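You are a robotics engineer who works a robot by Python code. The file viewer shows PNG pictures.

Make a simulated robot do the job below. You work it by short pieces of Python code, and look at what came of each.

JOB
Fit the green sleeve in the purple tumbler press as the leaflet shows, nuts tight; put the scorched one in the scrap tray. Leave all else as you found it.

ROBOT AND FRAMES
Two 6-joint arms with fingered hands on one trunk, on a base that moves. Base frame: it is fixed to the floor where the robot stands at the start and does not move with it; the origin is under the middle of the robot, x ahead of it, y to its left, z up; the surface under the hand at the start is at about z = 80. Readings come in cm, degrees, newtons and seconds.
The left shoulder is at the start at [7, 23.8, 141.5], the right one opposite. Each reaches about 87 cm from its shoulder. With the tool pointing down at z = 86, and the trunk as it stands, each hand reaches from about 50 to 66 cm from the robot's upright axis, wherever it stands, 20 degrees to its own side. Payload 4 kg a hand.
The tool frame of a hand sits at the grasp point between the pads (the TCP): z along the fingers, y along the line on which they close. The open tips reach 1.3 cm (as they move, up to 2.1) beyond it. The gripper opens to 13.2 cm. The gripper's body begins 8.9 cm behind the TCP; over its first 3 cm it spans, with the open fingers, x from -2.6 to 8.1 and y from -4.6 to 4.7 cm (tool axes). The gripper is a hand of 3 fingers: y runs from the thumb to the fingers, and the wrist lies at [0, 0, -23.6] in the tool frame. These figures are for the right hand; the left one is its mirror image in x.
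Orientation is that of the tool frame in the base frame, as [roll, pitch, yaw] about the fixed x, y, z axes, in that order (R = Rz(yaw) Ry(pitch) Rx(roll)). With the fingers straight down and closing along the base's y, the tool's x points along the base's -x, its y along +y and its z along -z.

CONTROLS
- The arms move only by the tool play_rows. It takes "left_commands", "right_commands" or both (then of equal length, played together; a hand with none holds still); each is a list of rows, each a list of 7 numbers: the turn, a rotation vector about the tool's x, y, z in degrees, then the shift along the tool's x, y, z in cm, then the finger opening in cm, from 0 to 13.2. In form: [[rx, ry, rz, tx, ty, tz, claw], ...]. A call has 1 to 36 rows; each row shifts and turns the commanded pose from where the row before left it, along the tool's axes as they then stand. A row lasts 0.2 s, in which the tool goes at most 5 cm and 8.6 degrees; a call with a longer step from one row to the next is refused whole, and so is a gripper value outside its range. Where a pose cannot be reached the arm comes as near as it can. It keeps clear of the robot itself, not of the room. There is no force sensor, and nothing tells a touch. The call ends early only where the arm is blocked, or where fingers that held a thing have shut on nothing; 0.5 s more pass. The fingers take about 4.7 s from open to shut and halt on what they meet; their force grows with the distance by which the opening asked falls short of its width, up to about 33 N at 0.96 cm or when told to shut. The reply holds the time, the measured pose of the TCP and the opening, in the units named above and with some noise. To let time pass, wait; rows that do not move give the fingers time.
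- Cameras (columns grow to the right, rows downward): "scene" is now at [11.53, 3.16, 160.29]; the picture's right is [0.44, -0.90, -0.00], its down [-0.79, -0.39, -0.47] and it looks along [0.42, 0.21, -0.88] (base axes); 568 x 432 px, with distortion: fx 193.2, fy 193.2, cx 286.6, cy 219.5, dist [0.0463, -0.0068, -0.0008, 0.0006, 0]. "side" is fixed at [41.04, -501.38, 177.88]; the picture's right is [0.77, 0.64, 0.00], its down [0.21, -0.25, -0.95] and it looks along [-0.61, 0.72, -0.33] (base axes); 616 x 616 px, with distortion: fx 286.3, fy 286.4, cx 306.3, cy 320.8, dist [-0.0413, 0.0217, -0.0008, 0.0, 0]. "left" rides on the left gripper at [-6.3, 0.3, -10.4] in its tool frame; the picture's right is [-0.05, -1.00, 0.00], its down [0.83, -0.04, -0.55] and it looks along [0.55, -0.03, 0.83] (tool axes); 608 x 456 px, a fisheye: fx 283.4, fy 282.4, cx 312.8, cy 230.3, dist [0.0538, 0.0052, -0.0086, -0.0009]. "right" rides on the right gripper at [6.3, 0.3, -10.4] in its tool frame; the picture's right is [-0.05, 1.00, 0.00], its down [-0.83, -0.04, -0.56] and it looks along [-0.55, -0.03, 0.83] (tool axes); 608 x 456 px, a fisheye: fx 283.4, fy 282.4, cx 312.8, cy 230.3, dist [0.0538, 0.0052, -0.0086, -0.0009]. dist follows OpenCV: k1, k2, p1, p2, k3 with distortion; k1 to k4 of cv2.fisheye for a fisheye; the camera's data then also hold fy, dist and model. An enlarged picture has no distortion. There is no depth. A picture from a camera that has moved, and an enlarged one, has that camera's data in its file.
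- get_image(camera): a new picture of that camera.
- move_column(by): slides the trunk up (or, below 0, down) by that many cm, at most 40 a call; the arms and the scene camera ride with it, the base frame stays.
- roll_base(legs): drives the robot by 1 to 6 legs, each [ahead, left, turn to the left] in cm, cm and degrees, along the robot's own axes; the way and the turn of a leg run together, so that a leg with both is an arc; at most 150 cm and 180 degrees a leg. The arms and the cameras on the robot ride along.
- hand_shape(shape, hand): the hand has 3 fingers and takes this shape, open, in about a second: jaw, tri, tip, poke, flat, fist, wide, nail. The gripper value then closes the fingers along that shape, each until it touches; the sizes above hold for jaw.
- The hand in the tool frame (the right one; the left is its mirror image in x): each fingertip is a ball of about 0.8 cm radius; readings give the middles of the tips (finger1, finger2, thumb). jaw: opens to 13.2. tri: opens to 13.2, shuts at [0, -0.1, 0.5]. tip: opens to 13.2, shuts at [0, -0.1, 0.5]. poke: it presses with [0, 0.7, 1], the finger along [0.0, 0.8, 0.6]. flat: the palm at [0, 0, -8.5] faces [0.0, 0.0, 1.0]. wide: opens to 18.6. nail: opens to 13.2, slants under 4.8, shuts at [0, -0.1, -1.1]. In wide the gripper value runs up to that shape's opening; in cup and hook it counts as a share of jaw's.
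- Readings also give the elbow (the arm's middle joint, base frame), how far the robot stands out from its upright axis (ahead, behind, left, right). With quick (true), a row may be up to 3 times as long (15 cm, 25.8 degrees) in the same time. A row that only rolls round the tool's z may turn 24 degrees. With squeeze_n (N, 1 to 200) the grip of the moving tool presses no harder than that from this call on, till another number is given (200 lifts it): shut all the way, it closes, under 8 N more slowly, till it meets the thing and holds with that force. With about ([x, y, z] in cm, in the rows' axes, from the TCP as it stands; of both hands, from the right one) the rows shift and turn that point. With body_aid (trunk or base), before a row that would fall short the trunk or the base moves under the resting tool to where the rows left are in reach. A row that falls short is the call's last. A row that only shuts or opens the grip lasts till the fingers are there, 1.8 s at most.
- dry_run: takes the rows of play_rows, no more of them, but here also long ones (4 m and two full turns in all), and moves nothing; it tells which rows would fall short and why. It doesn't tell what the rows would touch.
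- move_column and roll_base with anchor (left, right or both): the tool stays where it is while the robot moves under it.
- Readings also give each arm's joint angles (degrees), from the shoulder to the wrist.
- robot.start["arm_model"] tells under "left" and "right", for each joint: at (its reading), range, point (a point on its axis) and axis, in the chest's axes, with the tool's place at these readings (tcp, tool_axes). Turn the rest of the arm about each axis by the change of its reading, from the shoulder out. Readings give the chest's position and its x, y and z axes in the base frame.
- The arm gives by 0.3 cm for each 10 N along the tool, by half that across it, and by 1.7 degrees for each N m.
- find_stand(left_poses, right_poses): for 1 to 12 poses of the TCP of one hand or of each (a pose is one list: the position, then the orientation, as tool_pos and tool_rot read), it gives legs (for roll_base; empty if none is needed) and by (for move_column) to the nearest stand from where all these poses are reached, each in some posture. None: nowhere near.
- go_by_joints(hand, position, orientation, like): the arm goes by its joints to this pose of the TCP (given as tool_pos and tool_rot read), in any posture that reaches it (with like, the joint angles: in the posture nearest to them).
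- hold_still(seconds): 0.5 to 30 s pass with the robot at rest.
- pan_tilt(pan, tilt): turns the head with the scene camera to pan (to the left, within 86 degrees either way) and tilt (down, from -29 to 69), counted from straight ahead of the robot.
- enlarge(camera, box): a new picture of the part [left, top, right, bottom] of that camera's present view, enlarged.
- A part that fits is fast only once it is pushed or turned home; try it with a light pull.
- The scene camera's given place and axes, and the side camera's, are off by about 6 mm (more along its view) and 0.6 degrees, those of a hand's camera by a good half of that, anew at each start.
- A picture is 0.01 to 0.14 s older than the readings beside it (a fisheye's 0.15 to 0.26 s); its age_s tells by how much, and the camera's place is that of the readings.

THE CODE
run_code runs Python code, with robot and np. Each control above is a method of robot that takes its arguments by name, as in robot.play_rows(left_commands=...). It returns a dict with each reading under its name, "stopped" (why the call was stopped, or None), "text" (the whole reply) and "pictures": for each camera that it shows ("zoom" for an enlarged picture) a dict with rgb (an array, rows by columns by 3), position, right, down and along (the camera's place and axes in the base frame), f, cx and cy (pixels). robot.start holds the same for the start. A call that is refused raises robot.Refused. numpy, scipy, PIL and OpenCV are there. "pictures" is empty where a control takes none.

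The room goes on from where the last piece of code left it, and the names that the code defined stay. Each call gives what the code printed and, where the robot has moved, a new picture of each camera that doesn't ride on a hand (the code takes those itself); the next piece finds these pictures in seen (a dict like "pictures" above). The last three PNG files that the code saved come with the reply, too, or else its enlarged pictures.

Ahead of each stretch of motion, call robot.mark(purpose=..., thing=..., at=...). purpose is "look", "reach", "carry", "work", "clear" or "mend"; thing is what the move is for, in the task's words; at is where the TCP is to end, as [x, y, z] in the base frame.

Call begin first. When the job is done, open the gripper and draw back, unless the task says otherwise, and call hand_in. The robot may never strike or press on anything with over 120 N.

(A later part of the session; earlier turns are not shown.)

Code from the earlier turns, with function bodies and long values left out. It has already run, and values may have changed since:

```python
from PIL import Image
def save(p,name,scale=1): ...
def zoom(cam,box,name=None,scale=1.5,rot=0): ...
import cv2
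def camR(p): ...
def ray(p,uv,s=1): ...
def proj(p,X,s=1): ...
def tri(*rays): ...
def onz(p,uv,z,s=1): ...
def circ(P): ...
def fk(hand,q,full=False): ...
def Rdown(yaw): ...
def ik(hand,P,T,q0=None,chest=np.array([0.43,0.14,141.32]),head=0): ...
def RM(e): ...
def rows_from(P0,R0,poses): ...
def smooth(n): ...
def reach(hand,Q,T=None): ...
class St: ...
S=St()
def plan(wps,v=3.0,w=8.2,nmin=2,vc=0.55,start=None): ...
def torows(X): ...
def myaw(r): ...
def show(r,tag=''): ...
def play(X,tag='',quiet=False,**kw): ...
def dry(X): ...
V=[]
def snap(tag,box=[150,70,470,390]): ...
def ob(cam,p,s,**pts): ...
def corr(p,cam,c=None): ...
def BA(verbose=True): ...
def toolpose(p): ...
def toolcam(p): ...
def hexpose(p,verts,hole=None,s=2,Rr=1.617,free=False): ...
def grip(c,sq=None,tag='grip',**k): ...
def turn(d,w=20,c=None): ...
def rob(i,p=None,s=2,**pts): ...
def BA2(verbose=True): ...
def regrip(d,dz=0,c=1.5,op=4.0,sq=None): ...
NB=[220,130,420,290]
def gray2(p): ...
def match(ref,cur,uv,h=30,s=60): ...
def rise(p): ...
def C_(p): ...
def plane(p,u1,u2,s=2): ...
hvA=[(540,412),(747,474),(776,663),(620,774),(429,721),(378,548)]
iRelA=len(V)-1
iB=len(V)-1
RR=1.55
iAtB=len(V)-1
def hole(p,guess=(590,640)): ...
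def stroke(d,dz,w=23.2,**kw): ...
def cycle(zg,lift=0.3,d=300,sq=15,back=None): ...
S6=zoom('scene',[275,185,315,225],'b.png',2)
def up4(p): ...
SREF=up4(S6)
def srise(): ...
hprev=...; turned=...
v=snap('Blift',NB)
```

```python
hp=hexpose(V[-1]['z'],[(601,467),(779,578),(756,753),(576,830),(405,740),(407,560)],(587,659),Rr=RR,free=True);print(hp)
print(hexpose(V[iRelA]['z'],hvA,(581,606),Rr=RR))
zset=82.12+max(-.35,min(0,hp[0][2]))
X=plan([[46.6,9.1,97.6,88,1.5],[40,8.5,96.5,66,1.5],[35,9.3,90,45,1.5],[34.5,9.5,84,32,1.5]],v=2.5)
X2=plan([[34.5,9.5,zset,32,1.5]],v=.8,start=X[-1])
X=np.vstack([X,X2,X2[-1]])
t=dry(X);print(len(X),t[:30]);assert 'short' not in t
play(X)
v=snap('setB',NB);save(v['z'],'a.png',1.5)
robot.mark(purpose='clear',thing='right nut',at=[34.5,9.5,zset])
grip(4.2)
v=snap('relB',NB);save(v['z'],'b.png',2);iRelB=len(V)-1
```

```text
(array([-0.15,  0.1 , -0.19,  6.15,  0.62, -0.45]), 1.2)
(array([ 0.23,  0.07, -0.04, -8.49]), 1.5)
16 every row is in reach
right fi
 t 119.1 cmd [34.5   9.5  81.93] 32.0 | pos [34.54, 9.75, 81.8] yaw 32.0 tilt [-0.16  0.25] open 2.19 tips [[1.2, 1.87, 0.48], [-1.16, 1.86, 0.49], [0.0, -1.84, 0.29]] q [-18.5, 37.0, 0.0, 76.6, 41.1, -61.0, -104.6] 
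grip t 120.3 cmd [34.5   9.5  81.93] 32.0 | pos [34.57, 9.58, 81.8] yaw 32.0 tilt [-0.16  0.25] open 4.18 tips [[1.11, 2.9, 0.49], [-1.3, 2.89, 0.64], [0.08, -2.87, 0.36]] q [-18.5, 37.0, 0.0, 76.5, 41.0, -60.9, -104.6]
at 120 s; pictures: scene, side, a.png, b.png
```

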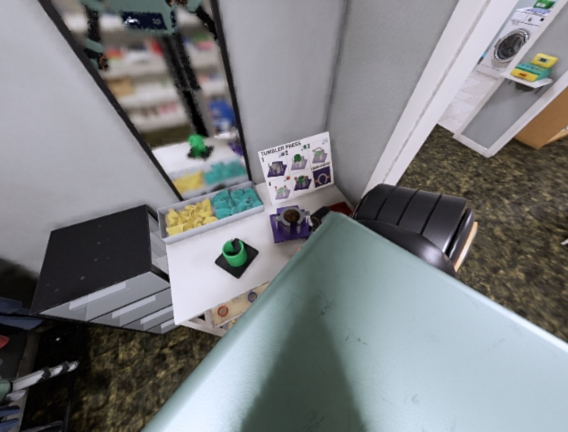

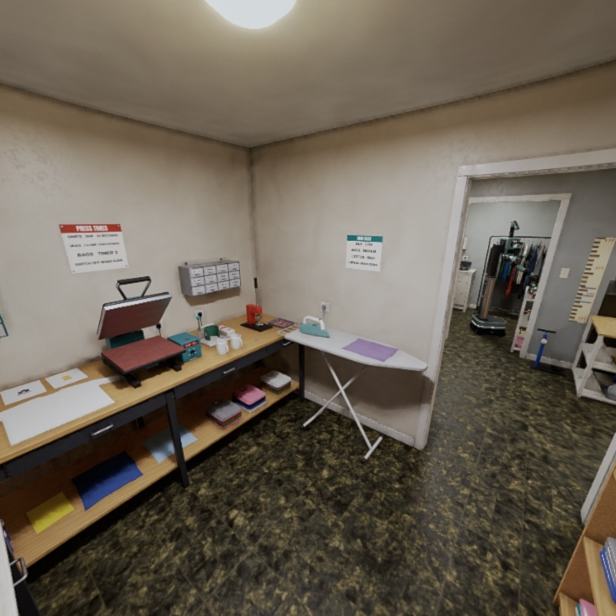

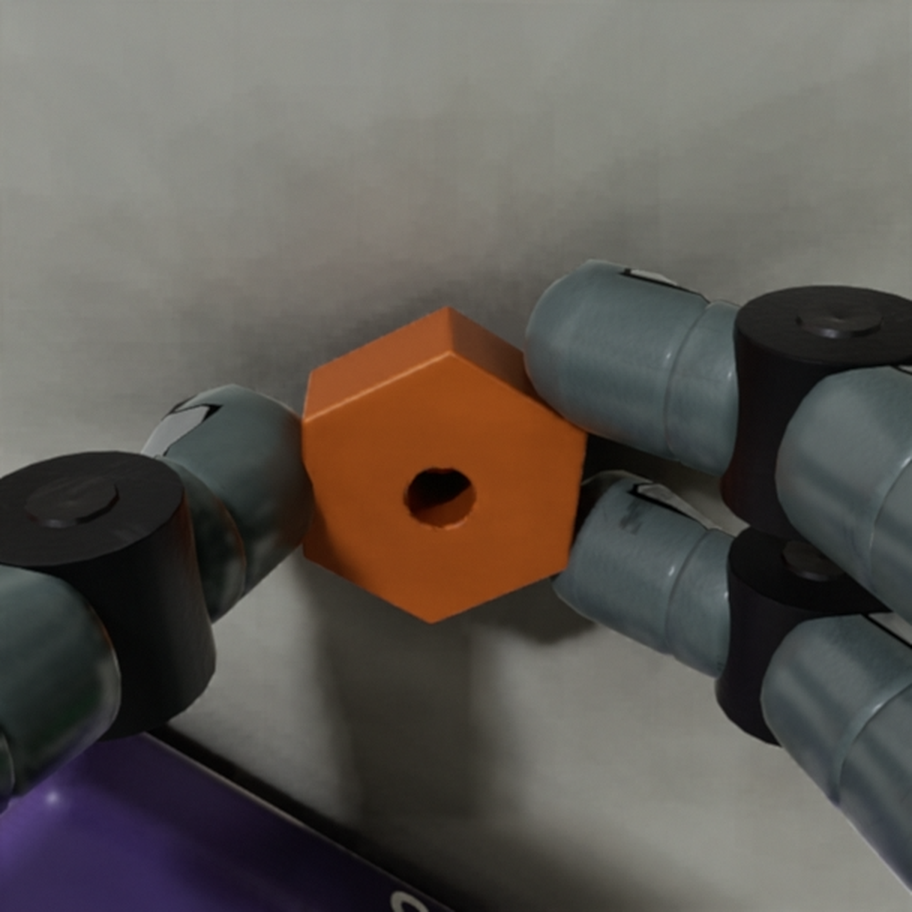

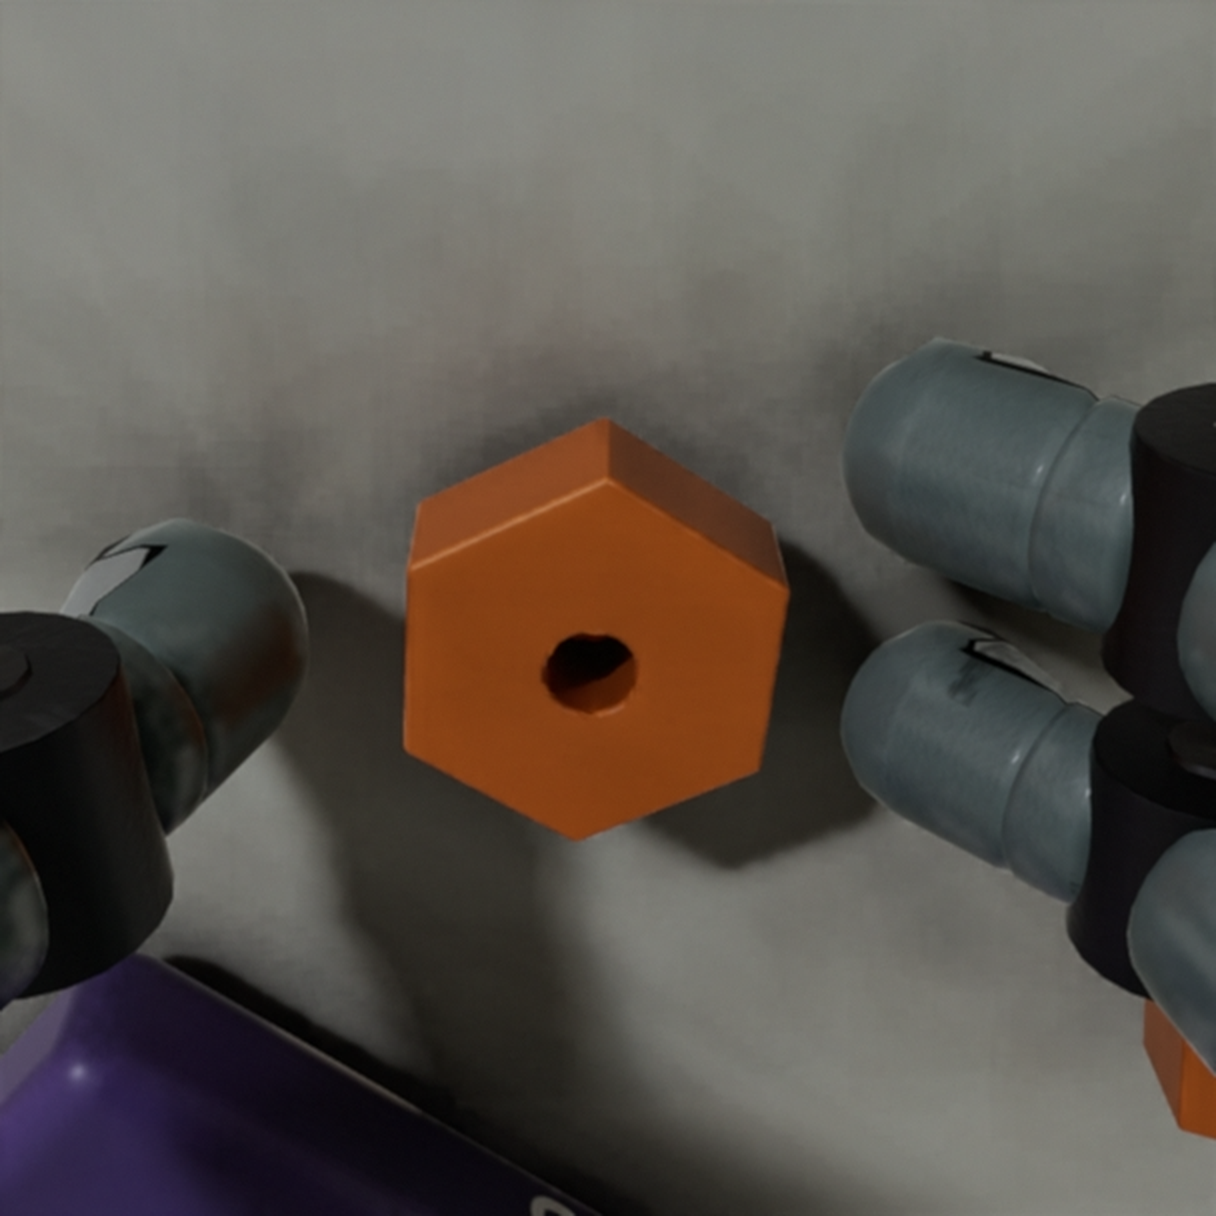

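```python
print(hexpose(V[iRelB]['z'],[(610,480),(790,591),(760,769),(579,842),(403,749),(410,571)],(590,674),Rr=RR))
def go(wps,tag='',sq=None,check=True,**k):
    X=plan(wps,**k);X=np.vstack([X,X[-1]])
    if check and len(X)<=36:
        t=dry(X)
        if 'short' in t: print(t);raise RuntimeError('reach')
    return play(X,tag,**({} if sq is None else dict(squeeze_n=sq)))
robot.mark(purpose='reach',thing='clamp ring of the tumbler press',at=[48.08,16.15,93.8])
go([[34.5,9.5,85,32,5],[36,11,94,32,7.8],[42,14,98,32,10.6],[48.08,16.15,96.3,32,12.7]],v=2.5)
WB=[110,20,510,400]
v=snap('aboveRing',WB);save(v['z'],'a.png',2);iAR=len(V)-1
S8=zoom('scene',[265,188,315,238],'b.png',2)
```

```text
(array([-0.14,  0.13, -0.41,  6.88]), 1.7)
 t 124.1 cmd [48.08 16.15 96.3 ] 32.0 | pos [48.32, 16.26, 96.14] yaw 32.0 tilt [-0.24  0.2 ] open 12.82 tips [[1.21, 7.23, 0.54], [-1.24, 7.21, 0.51], [-0.03, -7.37, 0.36]] q [3.6, 40.3, 0.0, 81.3, 40.5, -87.0, -100.9]
at 124 s; pictures: scene, side, a.png, b.png
```

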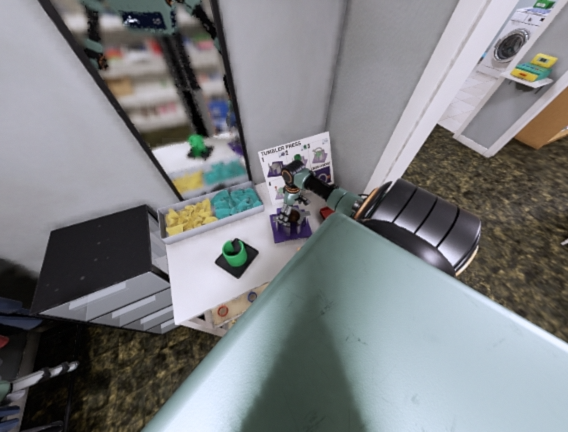

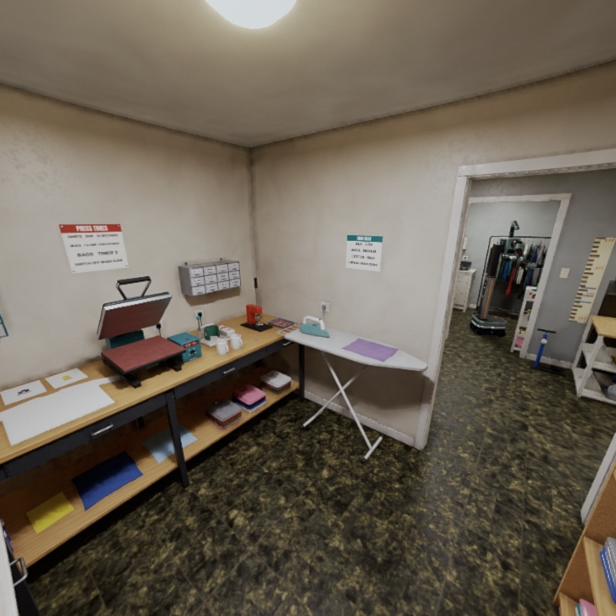

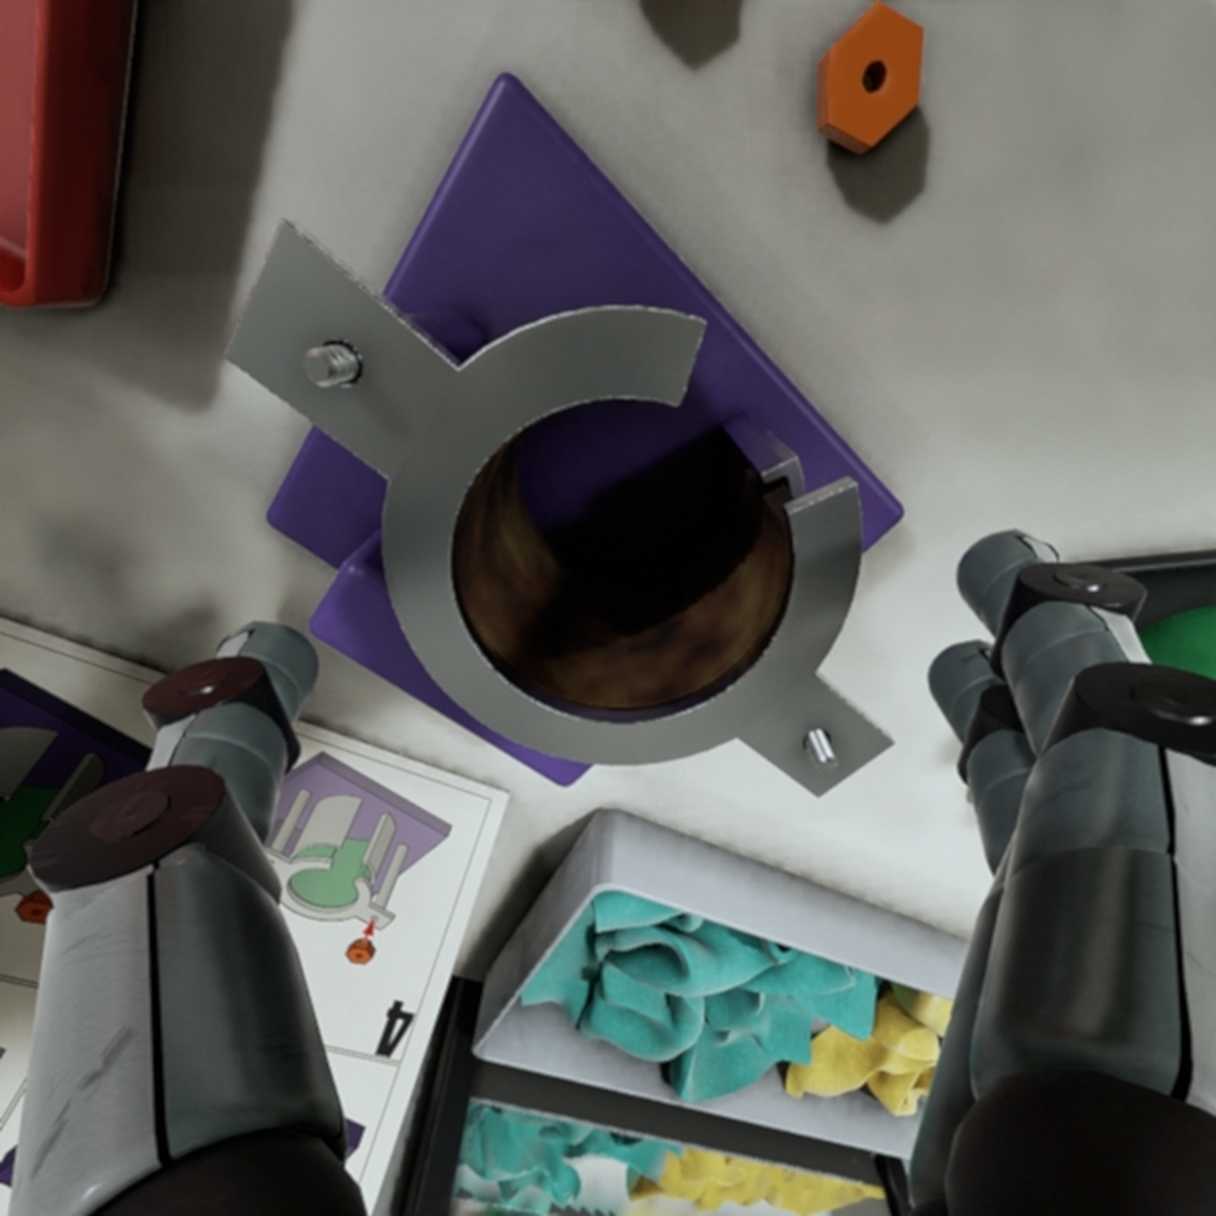

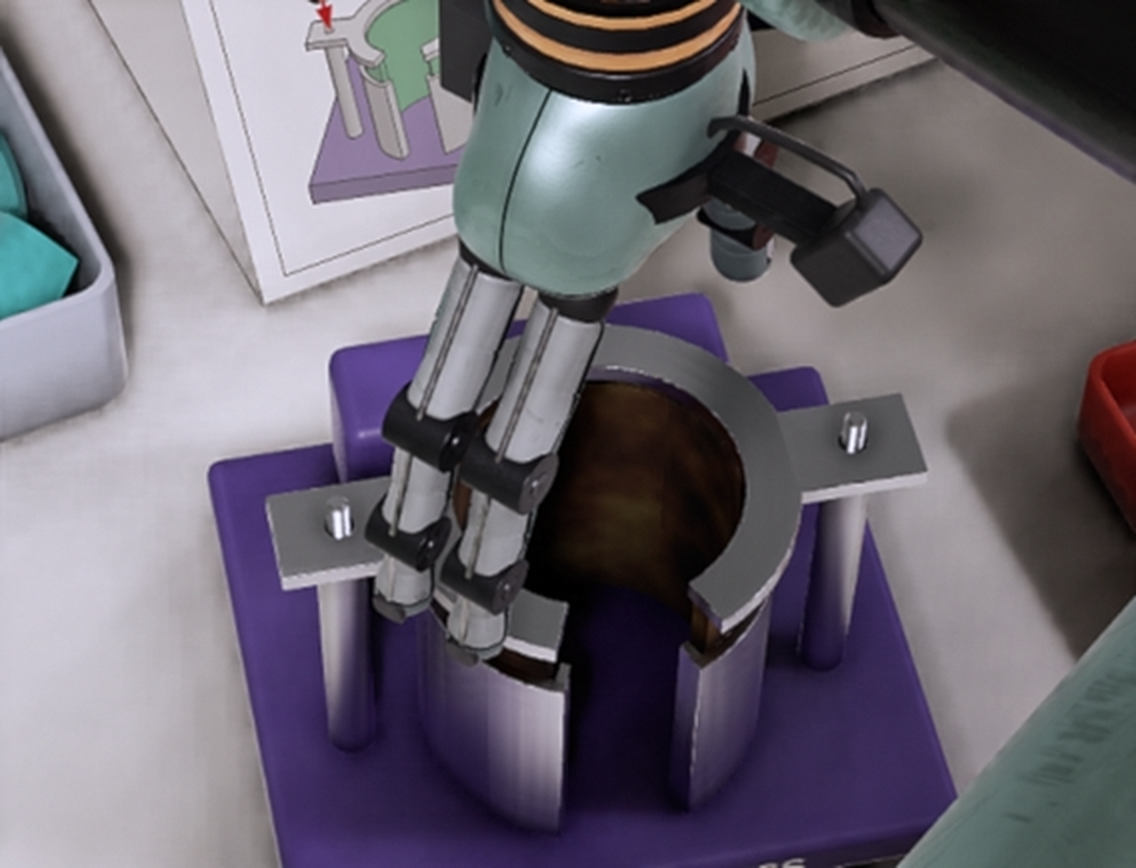

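```python
rp=dict(rtf=(285,220),rtb=(226,357),rtfi=(460,372),rtbi=(388,478),ro=(707,322),ri=(679,406),li=(789,516),lo=(857,486),ltfi=(819,676),ltf=(895,742),ltb=(818,796),ltbi=(738,739))
rob(iAR,**rp,pA=(874,76),leaf=(509,792))
rob(iAtB,B=(573,641),rtb=(795,361),rtf=(789,662),rtbi=(333,386),rtfi=(377,683),ro=(119,1008),pA=(317,917))
rob(iB,rtf=(752,741),rtfi=(524,760),rtbi=(500,587),ro=(383,955))
P2=BA2()
```

```text
[-0.04  0.35  0.23  0.09 -0.26  0.01] [  5.88   0.24 -10.41]
{'A': array([49.56, 23.24, 95.09]), 'B': array([46.71,  9.11, 95.06]), 'leaf': array([67.4 , 19.32, 80.7 ]), 'li': array([44.96, 18.51, 93.39]), 'lo': array([43.66, 19.42, 93.3 ]), 'ltb': array([51.28, 24.67, 93.23]), 'ltbi': array([50.57, 21.21, 93.4 ]), 'ltf': array([48.58, 25.24, 93.28]), 'ltfi': array([47.87, 21.77, 93.37]), 'pA': array([34.84, 17.25, 82.1 ]), 'ri': array([44.2 , 15.26, 93.19]), 'ro': array([42.73, 14.93, 93.27]), 'rtb': array([47.7 ,  7.11, 93.34]), 'rtbi': array([48.42, 10.54, 93.34]), 'rtf': array([45.02,  7.65, 93.29]), 'rtfi': array([45.75, 11.15, 93.33]), 'tFR': array([ 29.3 , -24.1 ,  80.18])}
way1 [ 51.59  33.95 103.07] [ 51.29  33.63 103.11] [ 0.02 -0.03  0.    0.03 -0.07 -0.07]
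aboveA [49.5 23.5 99.5] [49.23 23.16 99.64] [ 0.03  0.02 -0.04  0.08  0.02 -0.07]
atA [49.56 23.29 94.95] [49.56 23.31 94.85] [ 0.01 -0.02 -0.03 -0.02 -0.01  0.03]
A90 [49.56 23.29 94.95] [49.5  23.2  94.84] [-0.03  0.06 -0.02 -0.01  0.    0.12]
A282 [49.56 23.29 94.95] [49.62 23.37 94.89] [-0.09  0.13 -0.   -0.02  0.    0.12]
relA [35.  17.  82.1] [35.02 17.1  81.92] [ 0.01 -0.02  0.01 -0.    0.   -0.  ]
aboveB [46.7  9.1 97.3] [46.78  9.06 97.09] [0.12 0.   0.06 0.03 0.22 0.03]
atB [46.63  9.1  94.85] [46.68  9.09 94.73] [-0.12 -0.03  0.06 -0.   -0.02 -0.01]
aboveRing [48.08 16.15 96.3 ] [48.26 16.26 96.08] [ 0.02 -0.05 -0.02 -0.07 -0.01 -0.12]
[(0, 'ltb', 1.4), (2, 'ltb', 1.8), (2, 'ltfi', 1.4), (4, 'ltf', 1.4), (4, 'ltb', 1.3), (5, 'ltbi', 1.5), (5, 'lo', 1.3), (25, 'li', 2.7), (25, 'ltfi', 1.9), (25, 'ltf', 1.3), (25, 'ltbi', 1.5), (16, 'rtbi', 1.5)]
at 124 s; pictures: none, as the robot has not moved
```

```python
X=plan([[48.0,16.1,93.88,32,12.2]],v=1.0)
play(np.vstack([X,[48.0,16.1,93.88,32,9.8]]),squeeze_n=12)
v=snap('gripRing',WB);save(v['z'],'a.png',2);iGR=len(V)-1
v['l']=zoom('right',[100,170,220,290],'b.png',1.5)
v['rr']=zoom('right',[400,140,520,260],'c.png',1.5)
```

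```text
t 126.1 cmd [48.   16.1  93.88] 32.0 | pos [48.12, 16.18, 93.71] yaw 32.0 tilt [-0.16  0.25] open 10.63 tips [[1.19, 6.0, 0.52], [-1.17, 5.95, 0.59], [-0.01, -6.02, 0.5]] q [4.3, 37.9, 0.0, 77.5, 38.3, -84.4, -102.9]
at 126 s; pictures: scene, side, a.png, b.png, c.png
```

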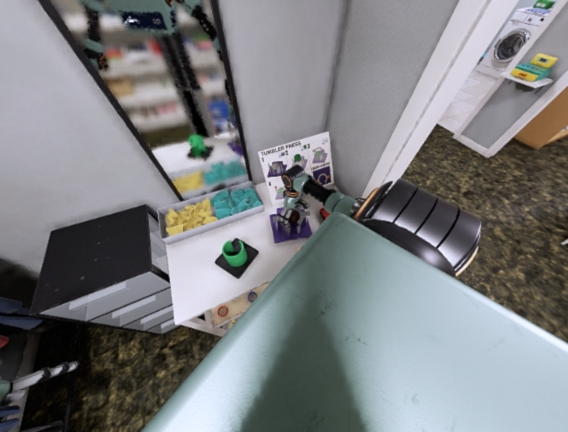

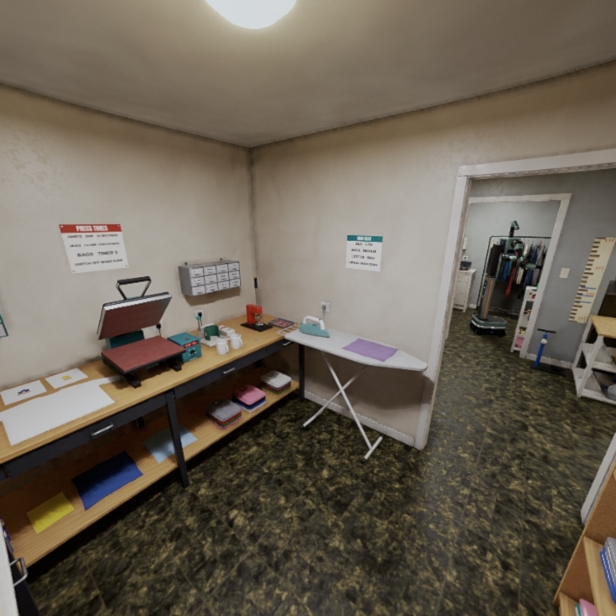

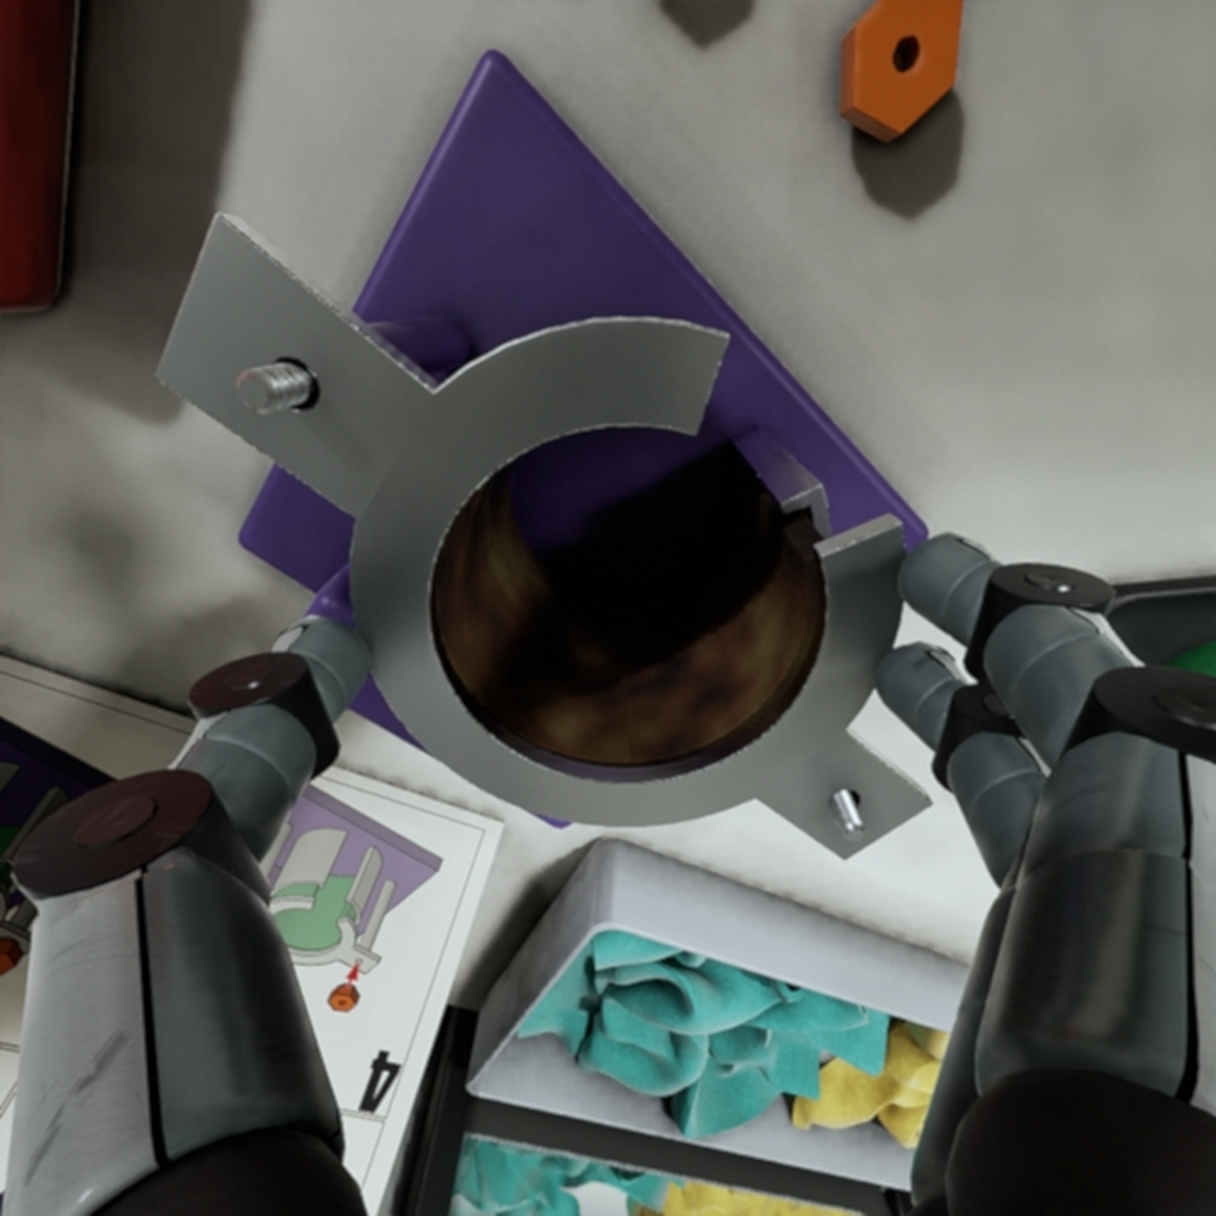

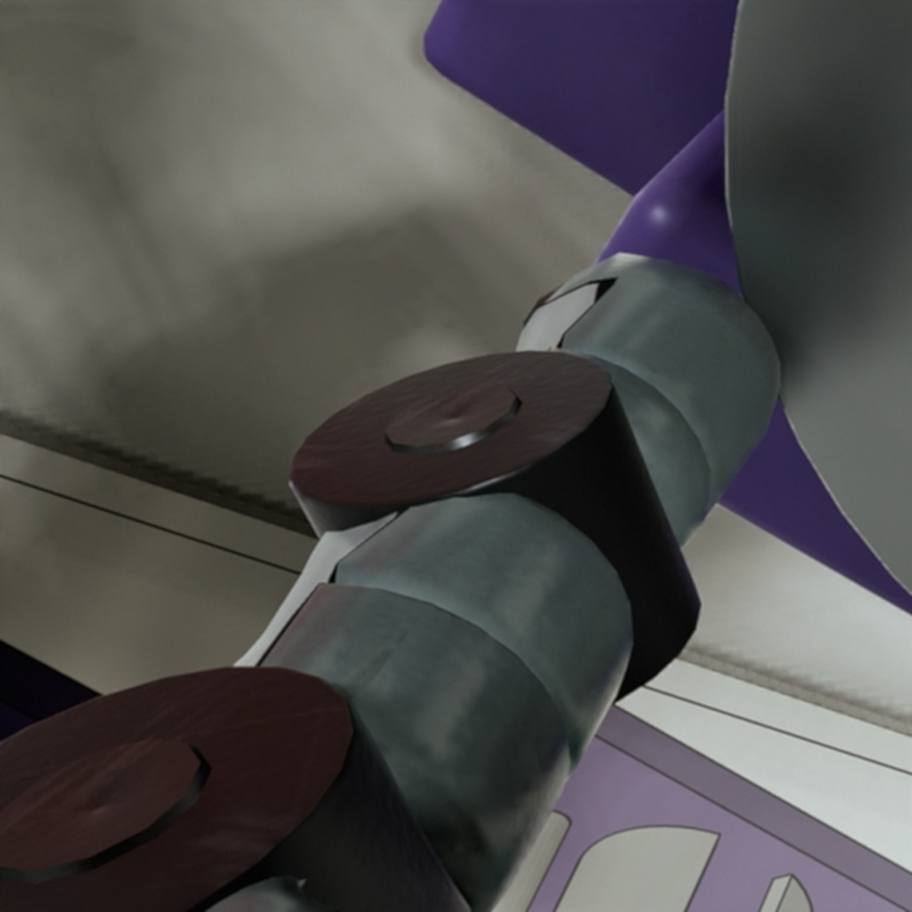

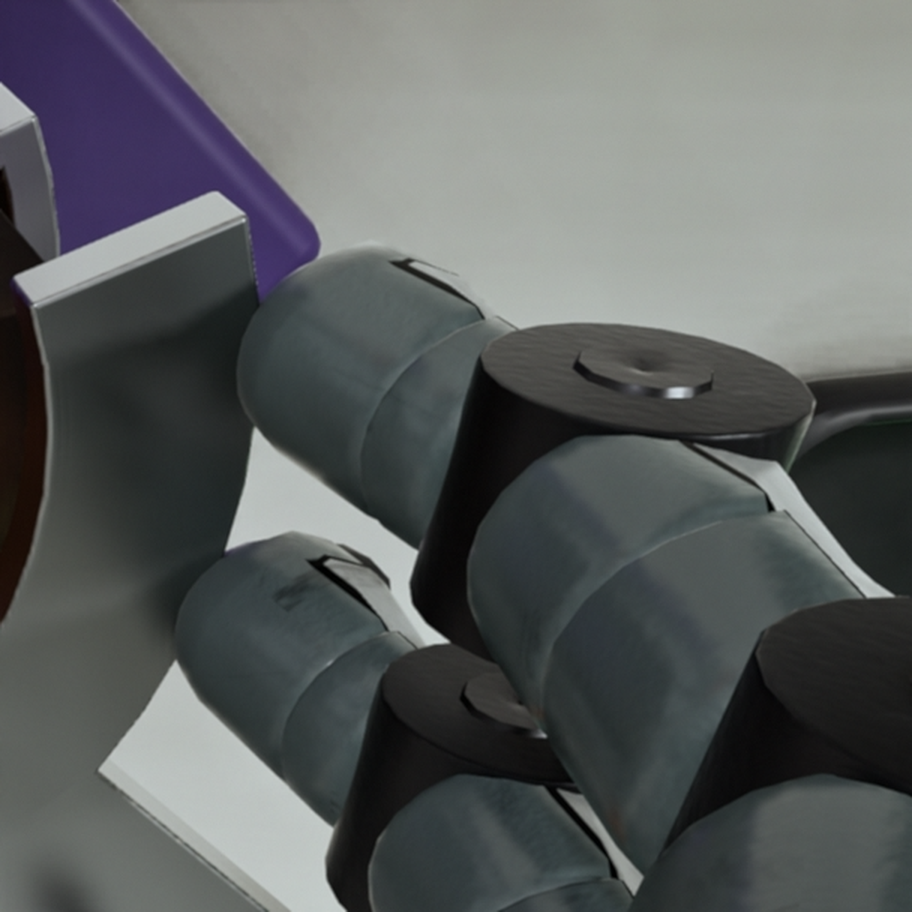

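```python
HB=[130,40,230,140];HA=[360,260,460,360]
V[iGR]['hB']=zoom('right',HB);V[iGR]['hA']=zoom('right',HA)
robot.mark(purpose='carry',thing='clamp ring',at=[35.3,31.8,81.8])
go([[48.0,16.1,96.3,32,9.8]],v=.5)
v=snap('liftRing',WB);save(v['z'],'a.png',2);iLR=len(V)-1
v['hB']=zoom('right',HB);v['hA']=zoom('right',HA)
def mont(ps,name,cols=2,s=1):
    ims=[p['rgb'] if isinstance(p,dict) else p for p in ps]
    h=max(i.shape[0] for i in ims);w=max(i.shape[1] for i in ims);rows=-(-len(ims)//cols)
    M=np.zeros((rows*h,cols*w,3),np.uint8)
    for k,i in enumerate(ims): M[k//cols*h:k//cols*h+i.shape[0],k%cols*w:k%cols*w+i.shape[1]]=i
    save(dict(rgb=M),name,s)
mont([V[iGR]['hB'],V[iGR]['hA'],v['hB'],v['hA']],'b.png')
S9=zoom('scene',[265,188,315,238],'c.png',2)
```

```text
t 127.1 cmd [48.  16.1 96.3] 32.0 | pos [48.1, 16.09, 95.48] yaw 32.1 tilt [-0.11  0.17] open 9.47 tips [[1.21, 5.42, 0.58], [-1.26, 5.49, 0.63], [0.03, -5.62, 0.52]] q [3.5, 39.9, 0.0, 80.6, 40.1, -86.2, -101.3] STOP:stopped in row 5 (right hand): the held thing left the tool; the commanded pose is now the measured one
t: 127.1
left_tool_pos: [17.0, 97.1, 103.55]
left_tool_rot: [-180.0, -0.1, -153.3]
left_opening: 13.18
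left_shape: jaw
left_fingertips: [[-1.19, 7.31, 0.5], [1.2, 7.38, 0.49], [-0.05, -7.47, 0.43]]
left_joint angles: [20.0, 21.1, 0.0, 86.3, 20.7, -106.6, 88.6]
left_elbow: [-10.42, 81.55, 120.79]
right_tool_pos: [48.1, 16.09, 95.48]
right_tool_rot: [179.8, 0.0, -147.9]
right_opening: 9.47
right_shape: jaw
right_fingertips: [[1.21, 5.42, 0.58], [-1.26, 5.49, 0.63], [0.03, -5.62, 0.52]]
right_joint angles: [3.5, 39.9, 0.0, 80.6, 40.1, -86.2, -101.3]
right_elbow: [17.92, 6.79, 123.49]
right joints allow a turn about the tool's z of: [270.0, -70.0]
trunk travel left (down, up): [-92.6, 1.4]
robot x, y, heading: [-11.99, 41.03, 26.6]
stands out: [60.0, 26.8, 45.3, 57.2]
chest position: [-11.84, 41.27, 147.88]
chest axes: [[0.8931, 0.4499, -0.0021], [-0.4499, 0.8931, 0.0004], [0.002, 0.0006, 1.0]]
head pan, tilt: [-50.1, 55.0]
stopped in row 5 (right hand): the held thing left the tool; the commanded pose is now the measured one
Traceback (most recent call last):
  File "code41", line 5, in <module>
    go([[48.0,16.1,96.3,32,9.8]],v=.5)
    ~~^^^^^^^^^^^^^^^^^^^^^^^^^^^^^^^^
  File "code38", line 8, in go
    return play(X,tag,**({} if sq is None else dict(squeeze_n=sq)))
  File "code15", line 30, in play
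    if r['stopped']: print(r['text']); raise RuntimeError('stopped')
                                       ^^^^^^^^^^^^^^^^^^^^^^^^^^^^^
RuntimeError: stopped
at 127 s; pictures: scene, side, 244_zoom.png, 245_zoom.png
```

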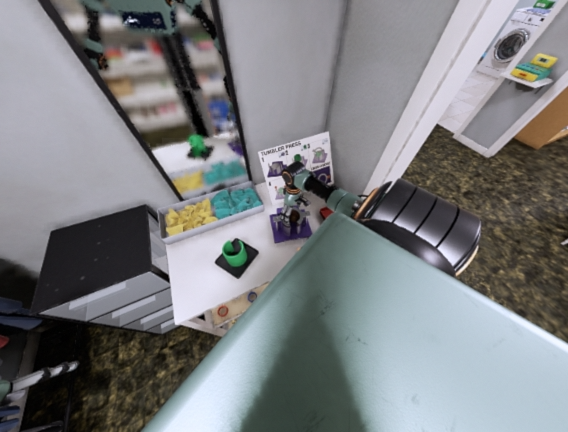

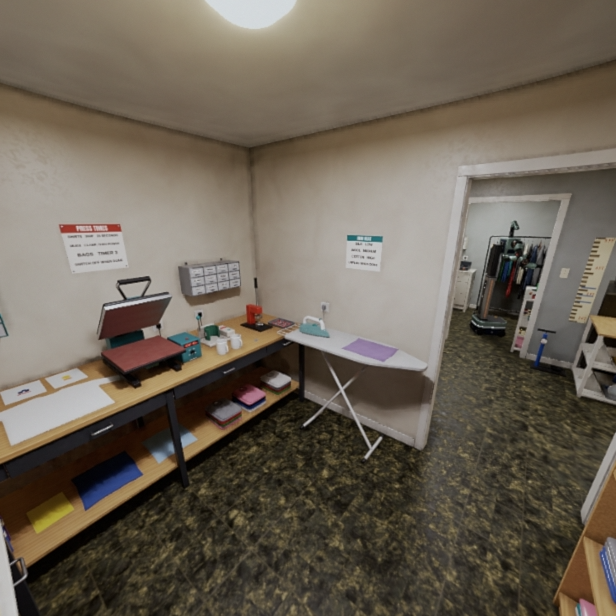

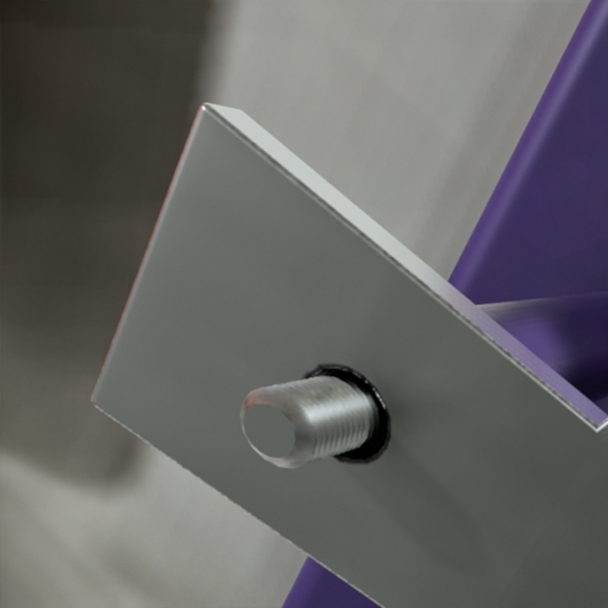

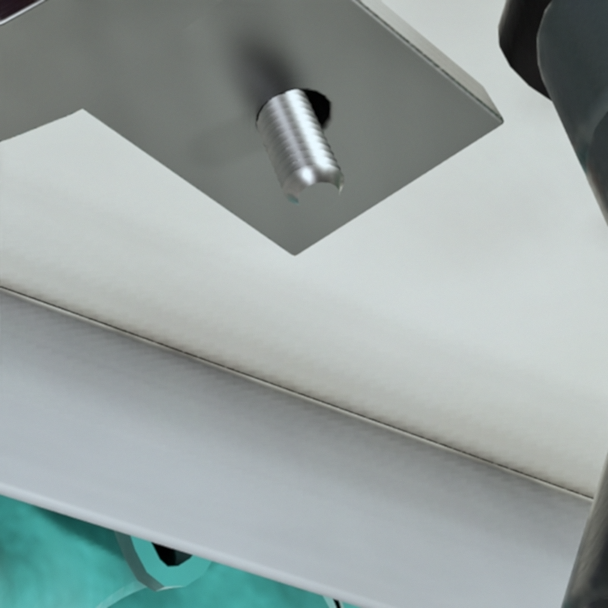

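```python
def mont(ps,name,cols=2,s=1):
    ims=[p['rgb'] if isinstance(p,dict) else p for p in ps]
    h=max(i.shape[0] for i in ims);w=max(i.shape[1] for i in ims);rows=-(-len(ims)//cols)
    M=np.zeros((rows*h,cols*w,3),np.uint8)
    for k,i in enumerate(ims): M[k//cols*h:k//cols*h+i.shape[0],k%cols*w:k%cols*w+i.shape[1]]=i
    save(dict(rgb=M),name,s)
v=snap('slip',WB);save(v['z'],'a.png',2)
v['hB']=zoom('right',HB);v['hA']=zoom('right',[350,230,450,330])
mont([V[iGR]['hB'],V[iGR]['hA'],v['hB'],v['hA']],'b.png')
S9=zoom('scene',[265,188,315,238],'c.png',2)
print(toolpose(v['z']),toolpose(V[iGR]['z'])[0])
```

```text
(array([48.03, 16.13, 95.36]), array([[-0.85, -0.53, -0.  ],
       [-0.53,  0.85,  0.  ],
       [ 0.  ,  0.  , -1.  ]])) [48.13 16.22 93.72]
at 127 s; pictures: a.png, b.png, c.png
```

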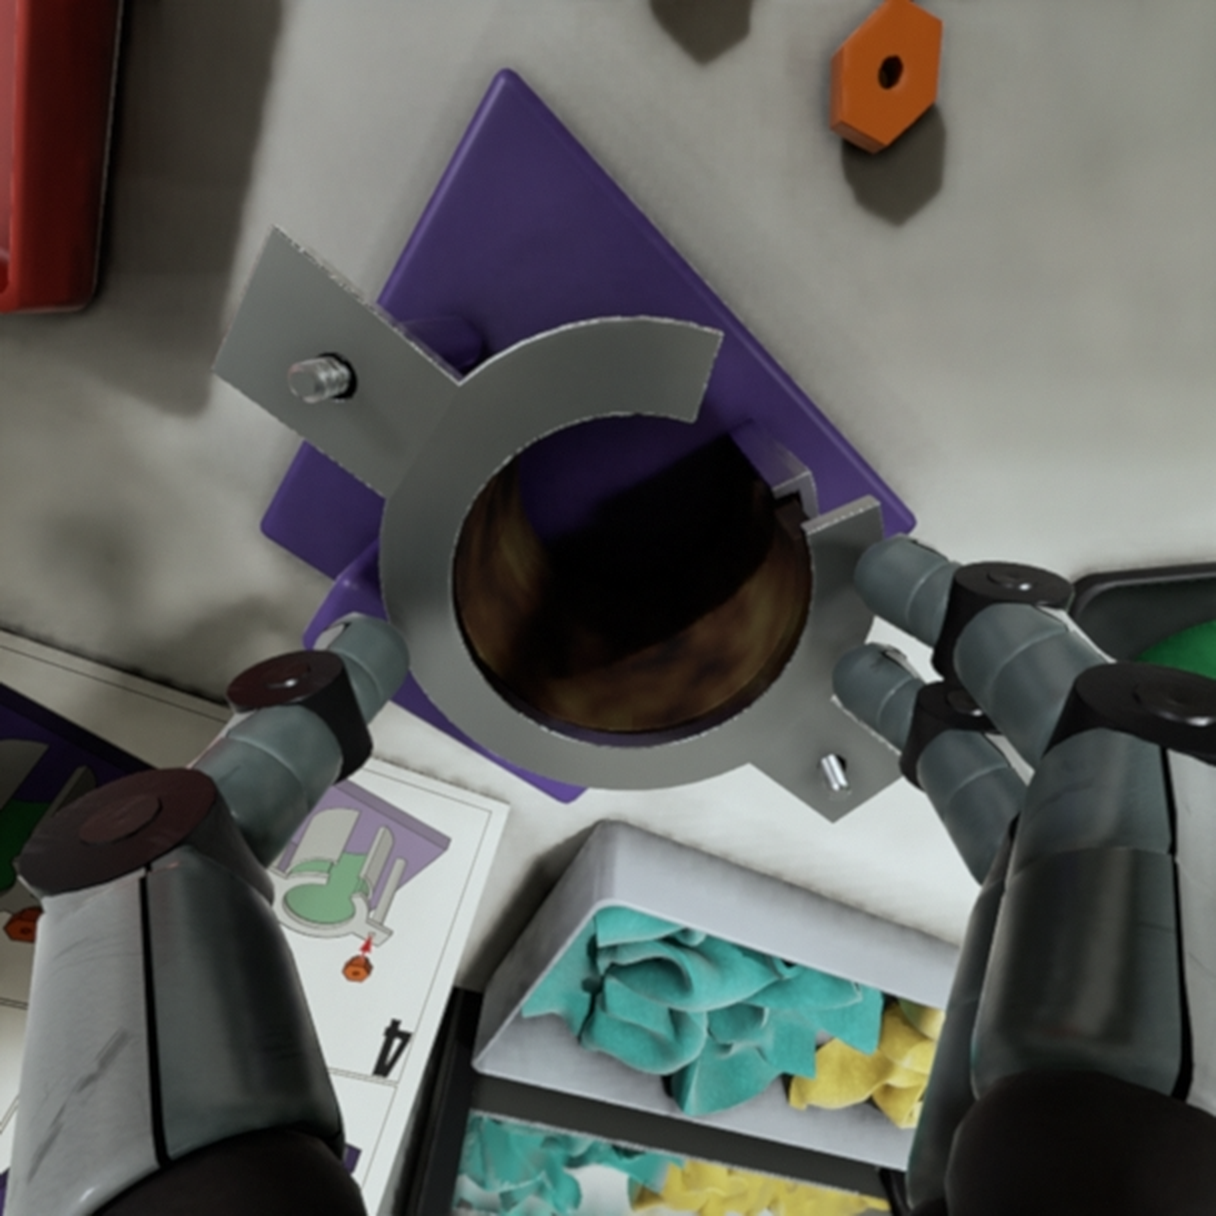

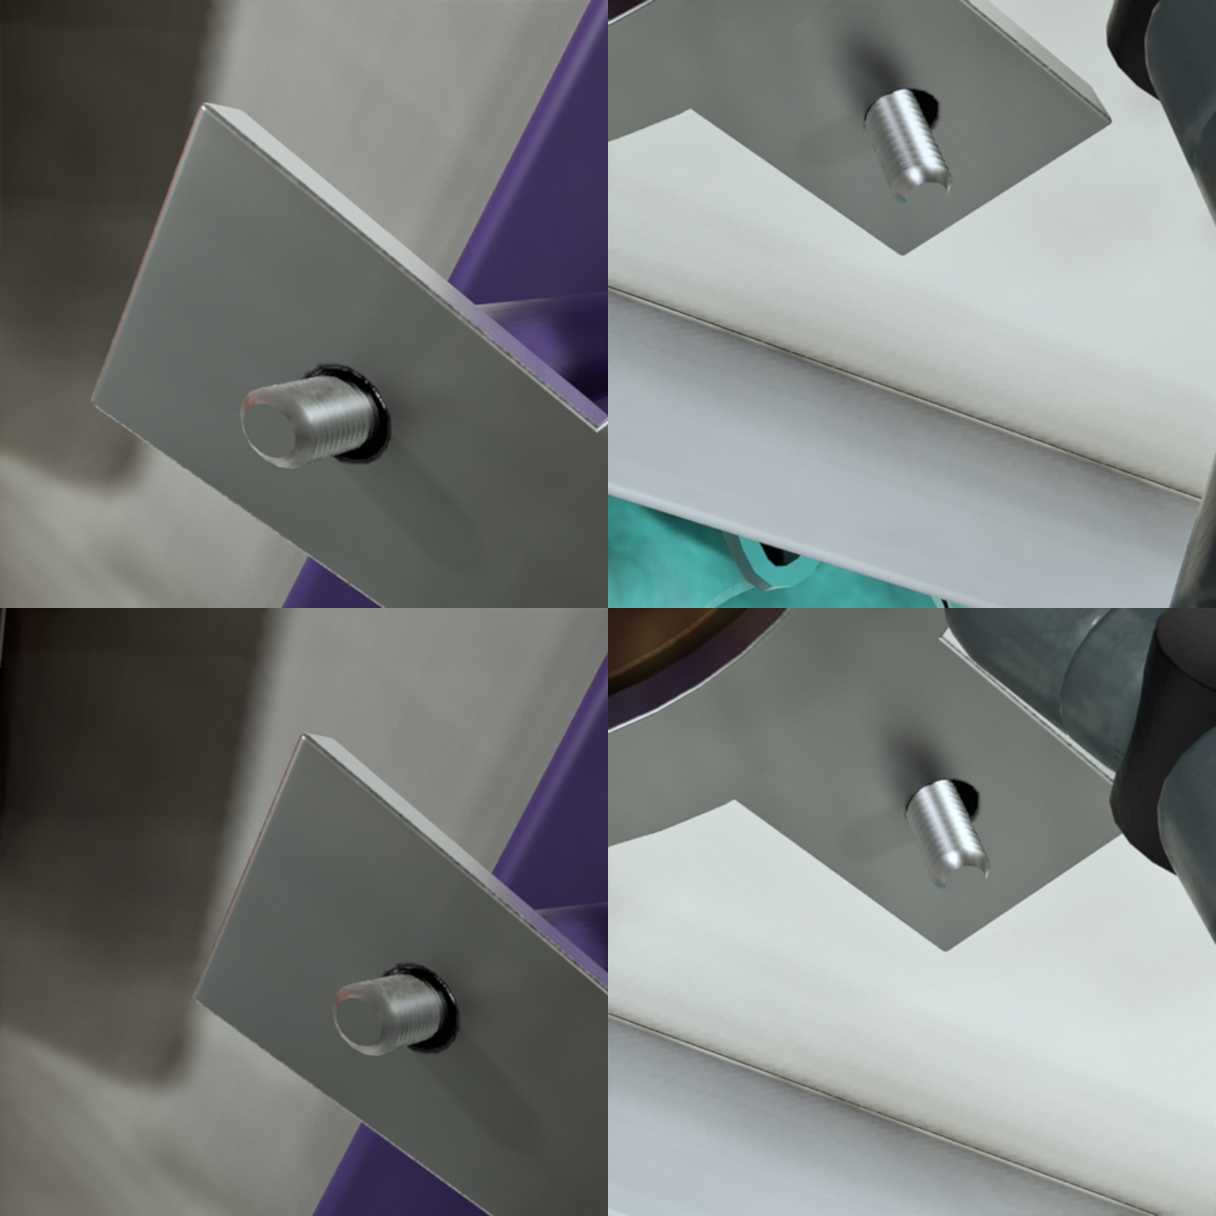

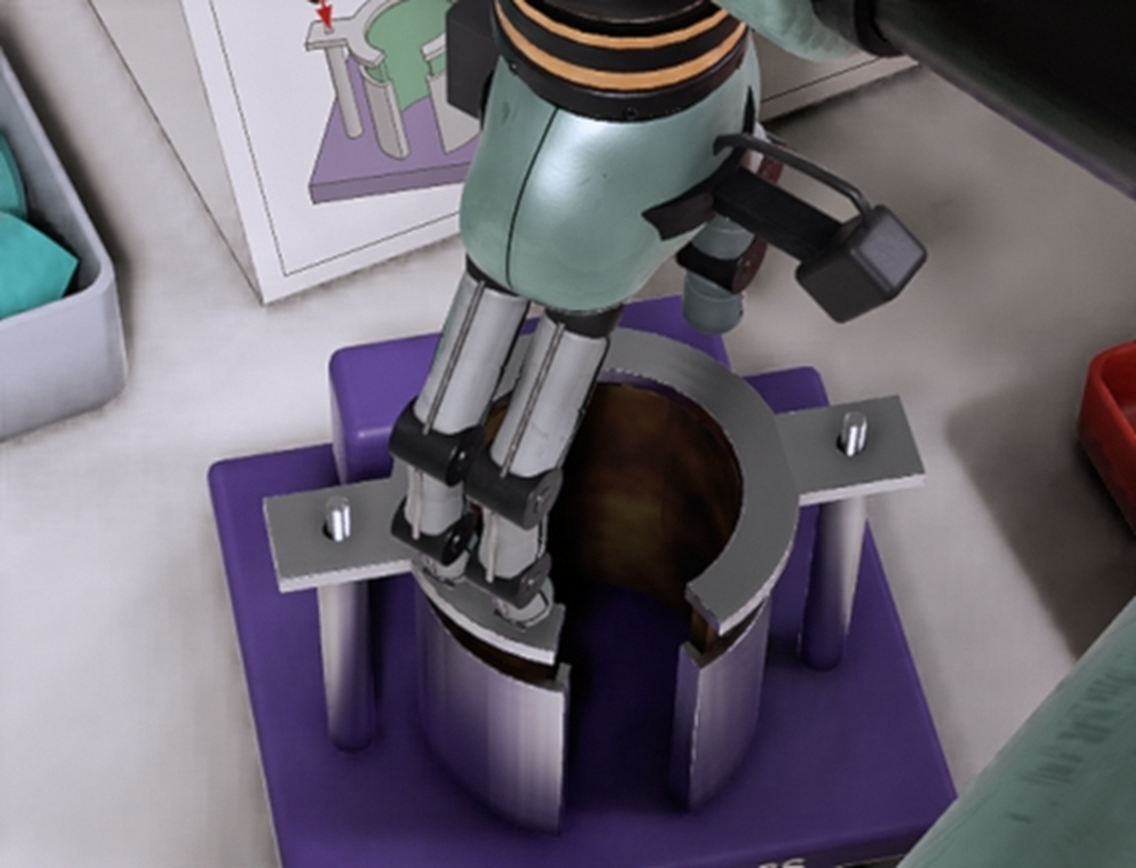

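```python
def ball_outline(q,c,r=.8,s=2):
    o=q['position'];d=np.array(c)-o;L=np.linalg.norm(d);d/=L
    a=np.cross(d,[0,0,1.]);a/=np.linalg.norm(a);b=np.cross(d,a);t=np.linspace(0,2*np.pi,60)
    k=r*np.sqrt(1-(r/L)**2);cc=np.array(c)-d*r*r/L
    return proj(q,cc+k*(np.outer(np.cos(t),a)+np.outer(np.sin(t),b)),s)
def draw(im,pts,col,closed=True): cv2.polylines(im,[np.round(pts*8).astype(np.int32)],closed,col,1,cv2.LINE_AA,3)
im=gray2(V[iRelB]['z']).copy()
for dz,col in ((0,(255,0,0)),(.4,(0,255,0))):
    q=toolcam(V[iRelB]['z']);q['position']=q['position']+[0,0,dz]
    for c in ([1.2,2.87,.5],[-1.2,2.87,.5],[0,-2.97,.4]): draw(im,ball_outline(q,c),col)
Image.fromarray(im).save('a.png')
ims=[]
for k in ('l','rr'):
    p=V[iGR][k];im=gray2(p).copy()
    for dz,col in ((0,(255,0,0)),(.4,(0,255,0))):
        q=toolcam(p);q['position']=q['position']+[0,0,dz]
        for c in V[iGR]['r']['right_fingertips']: draw(im,ball_outline(q,c),col)
    ims.append(im[200:1000,200:1200] if k=='l' else im[200:1000,:1000])
mont([ims[0][:,300:],ims[1][:,:700]],'b.png')
```

```text
at 127 s; pictures: a.png, b.png
```

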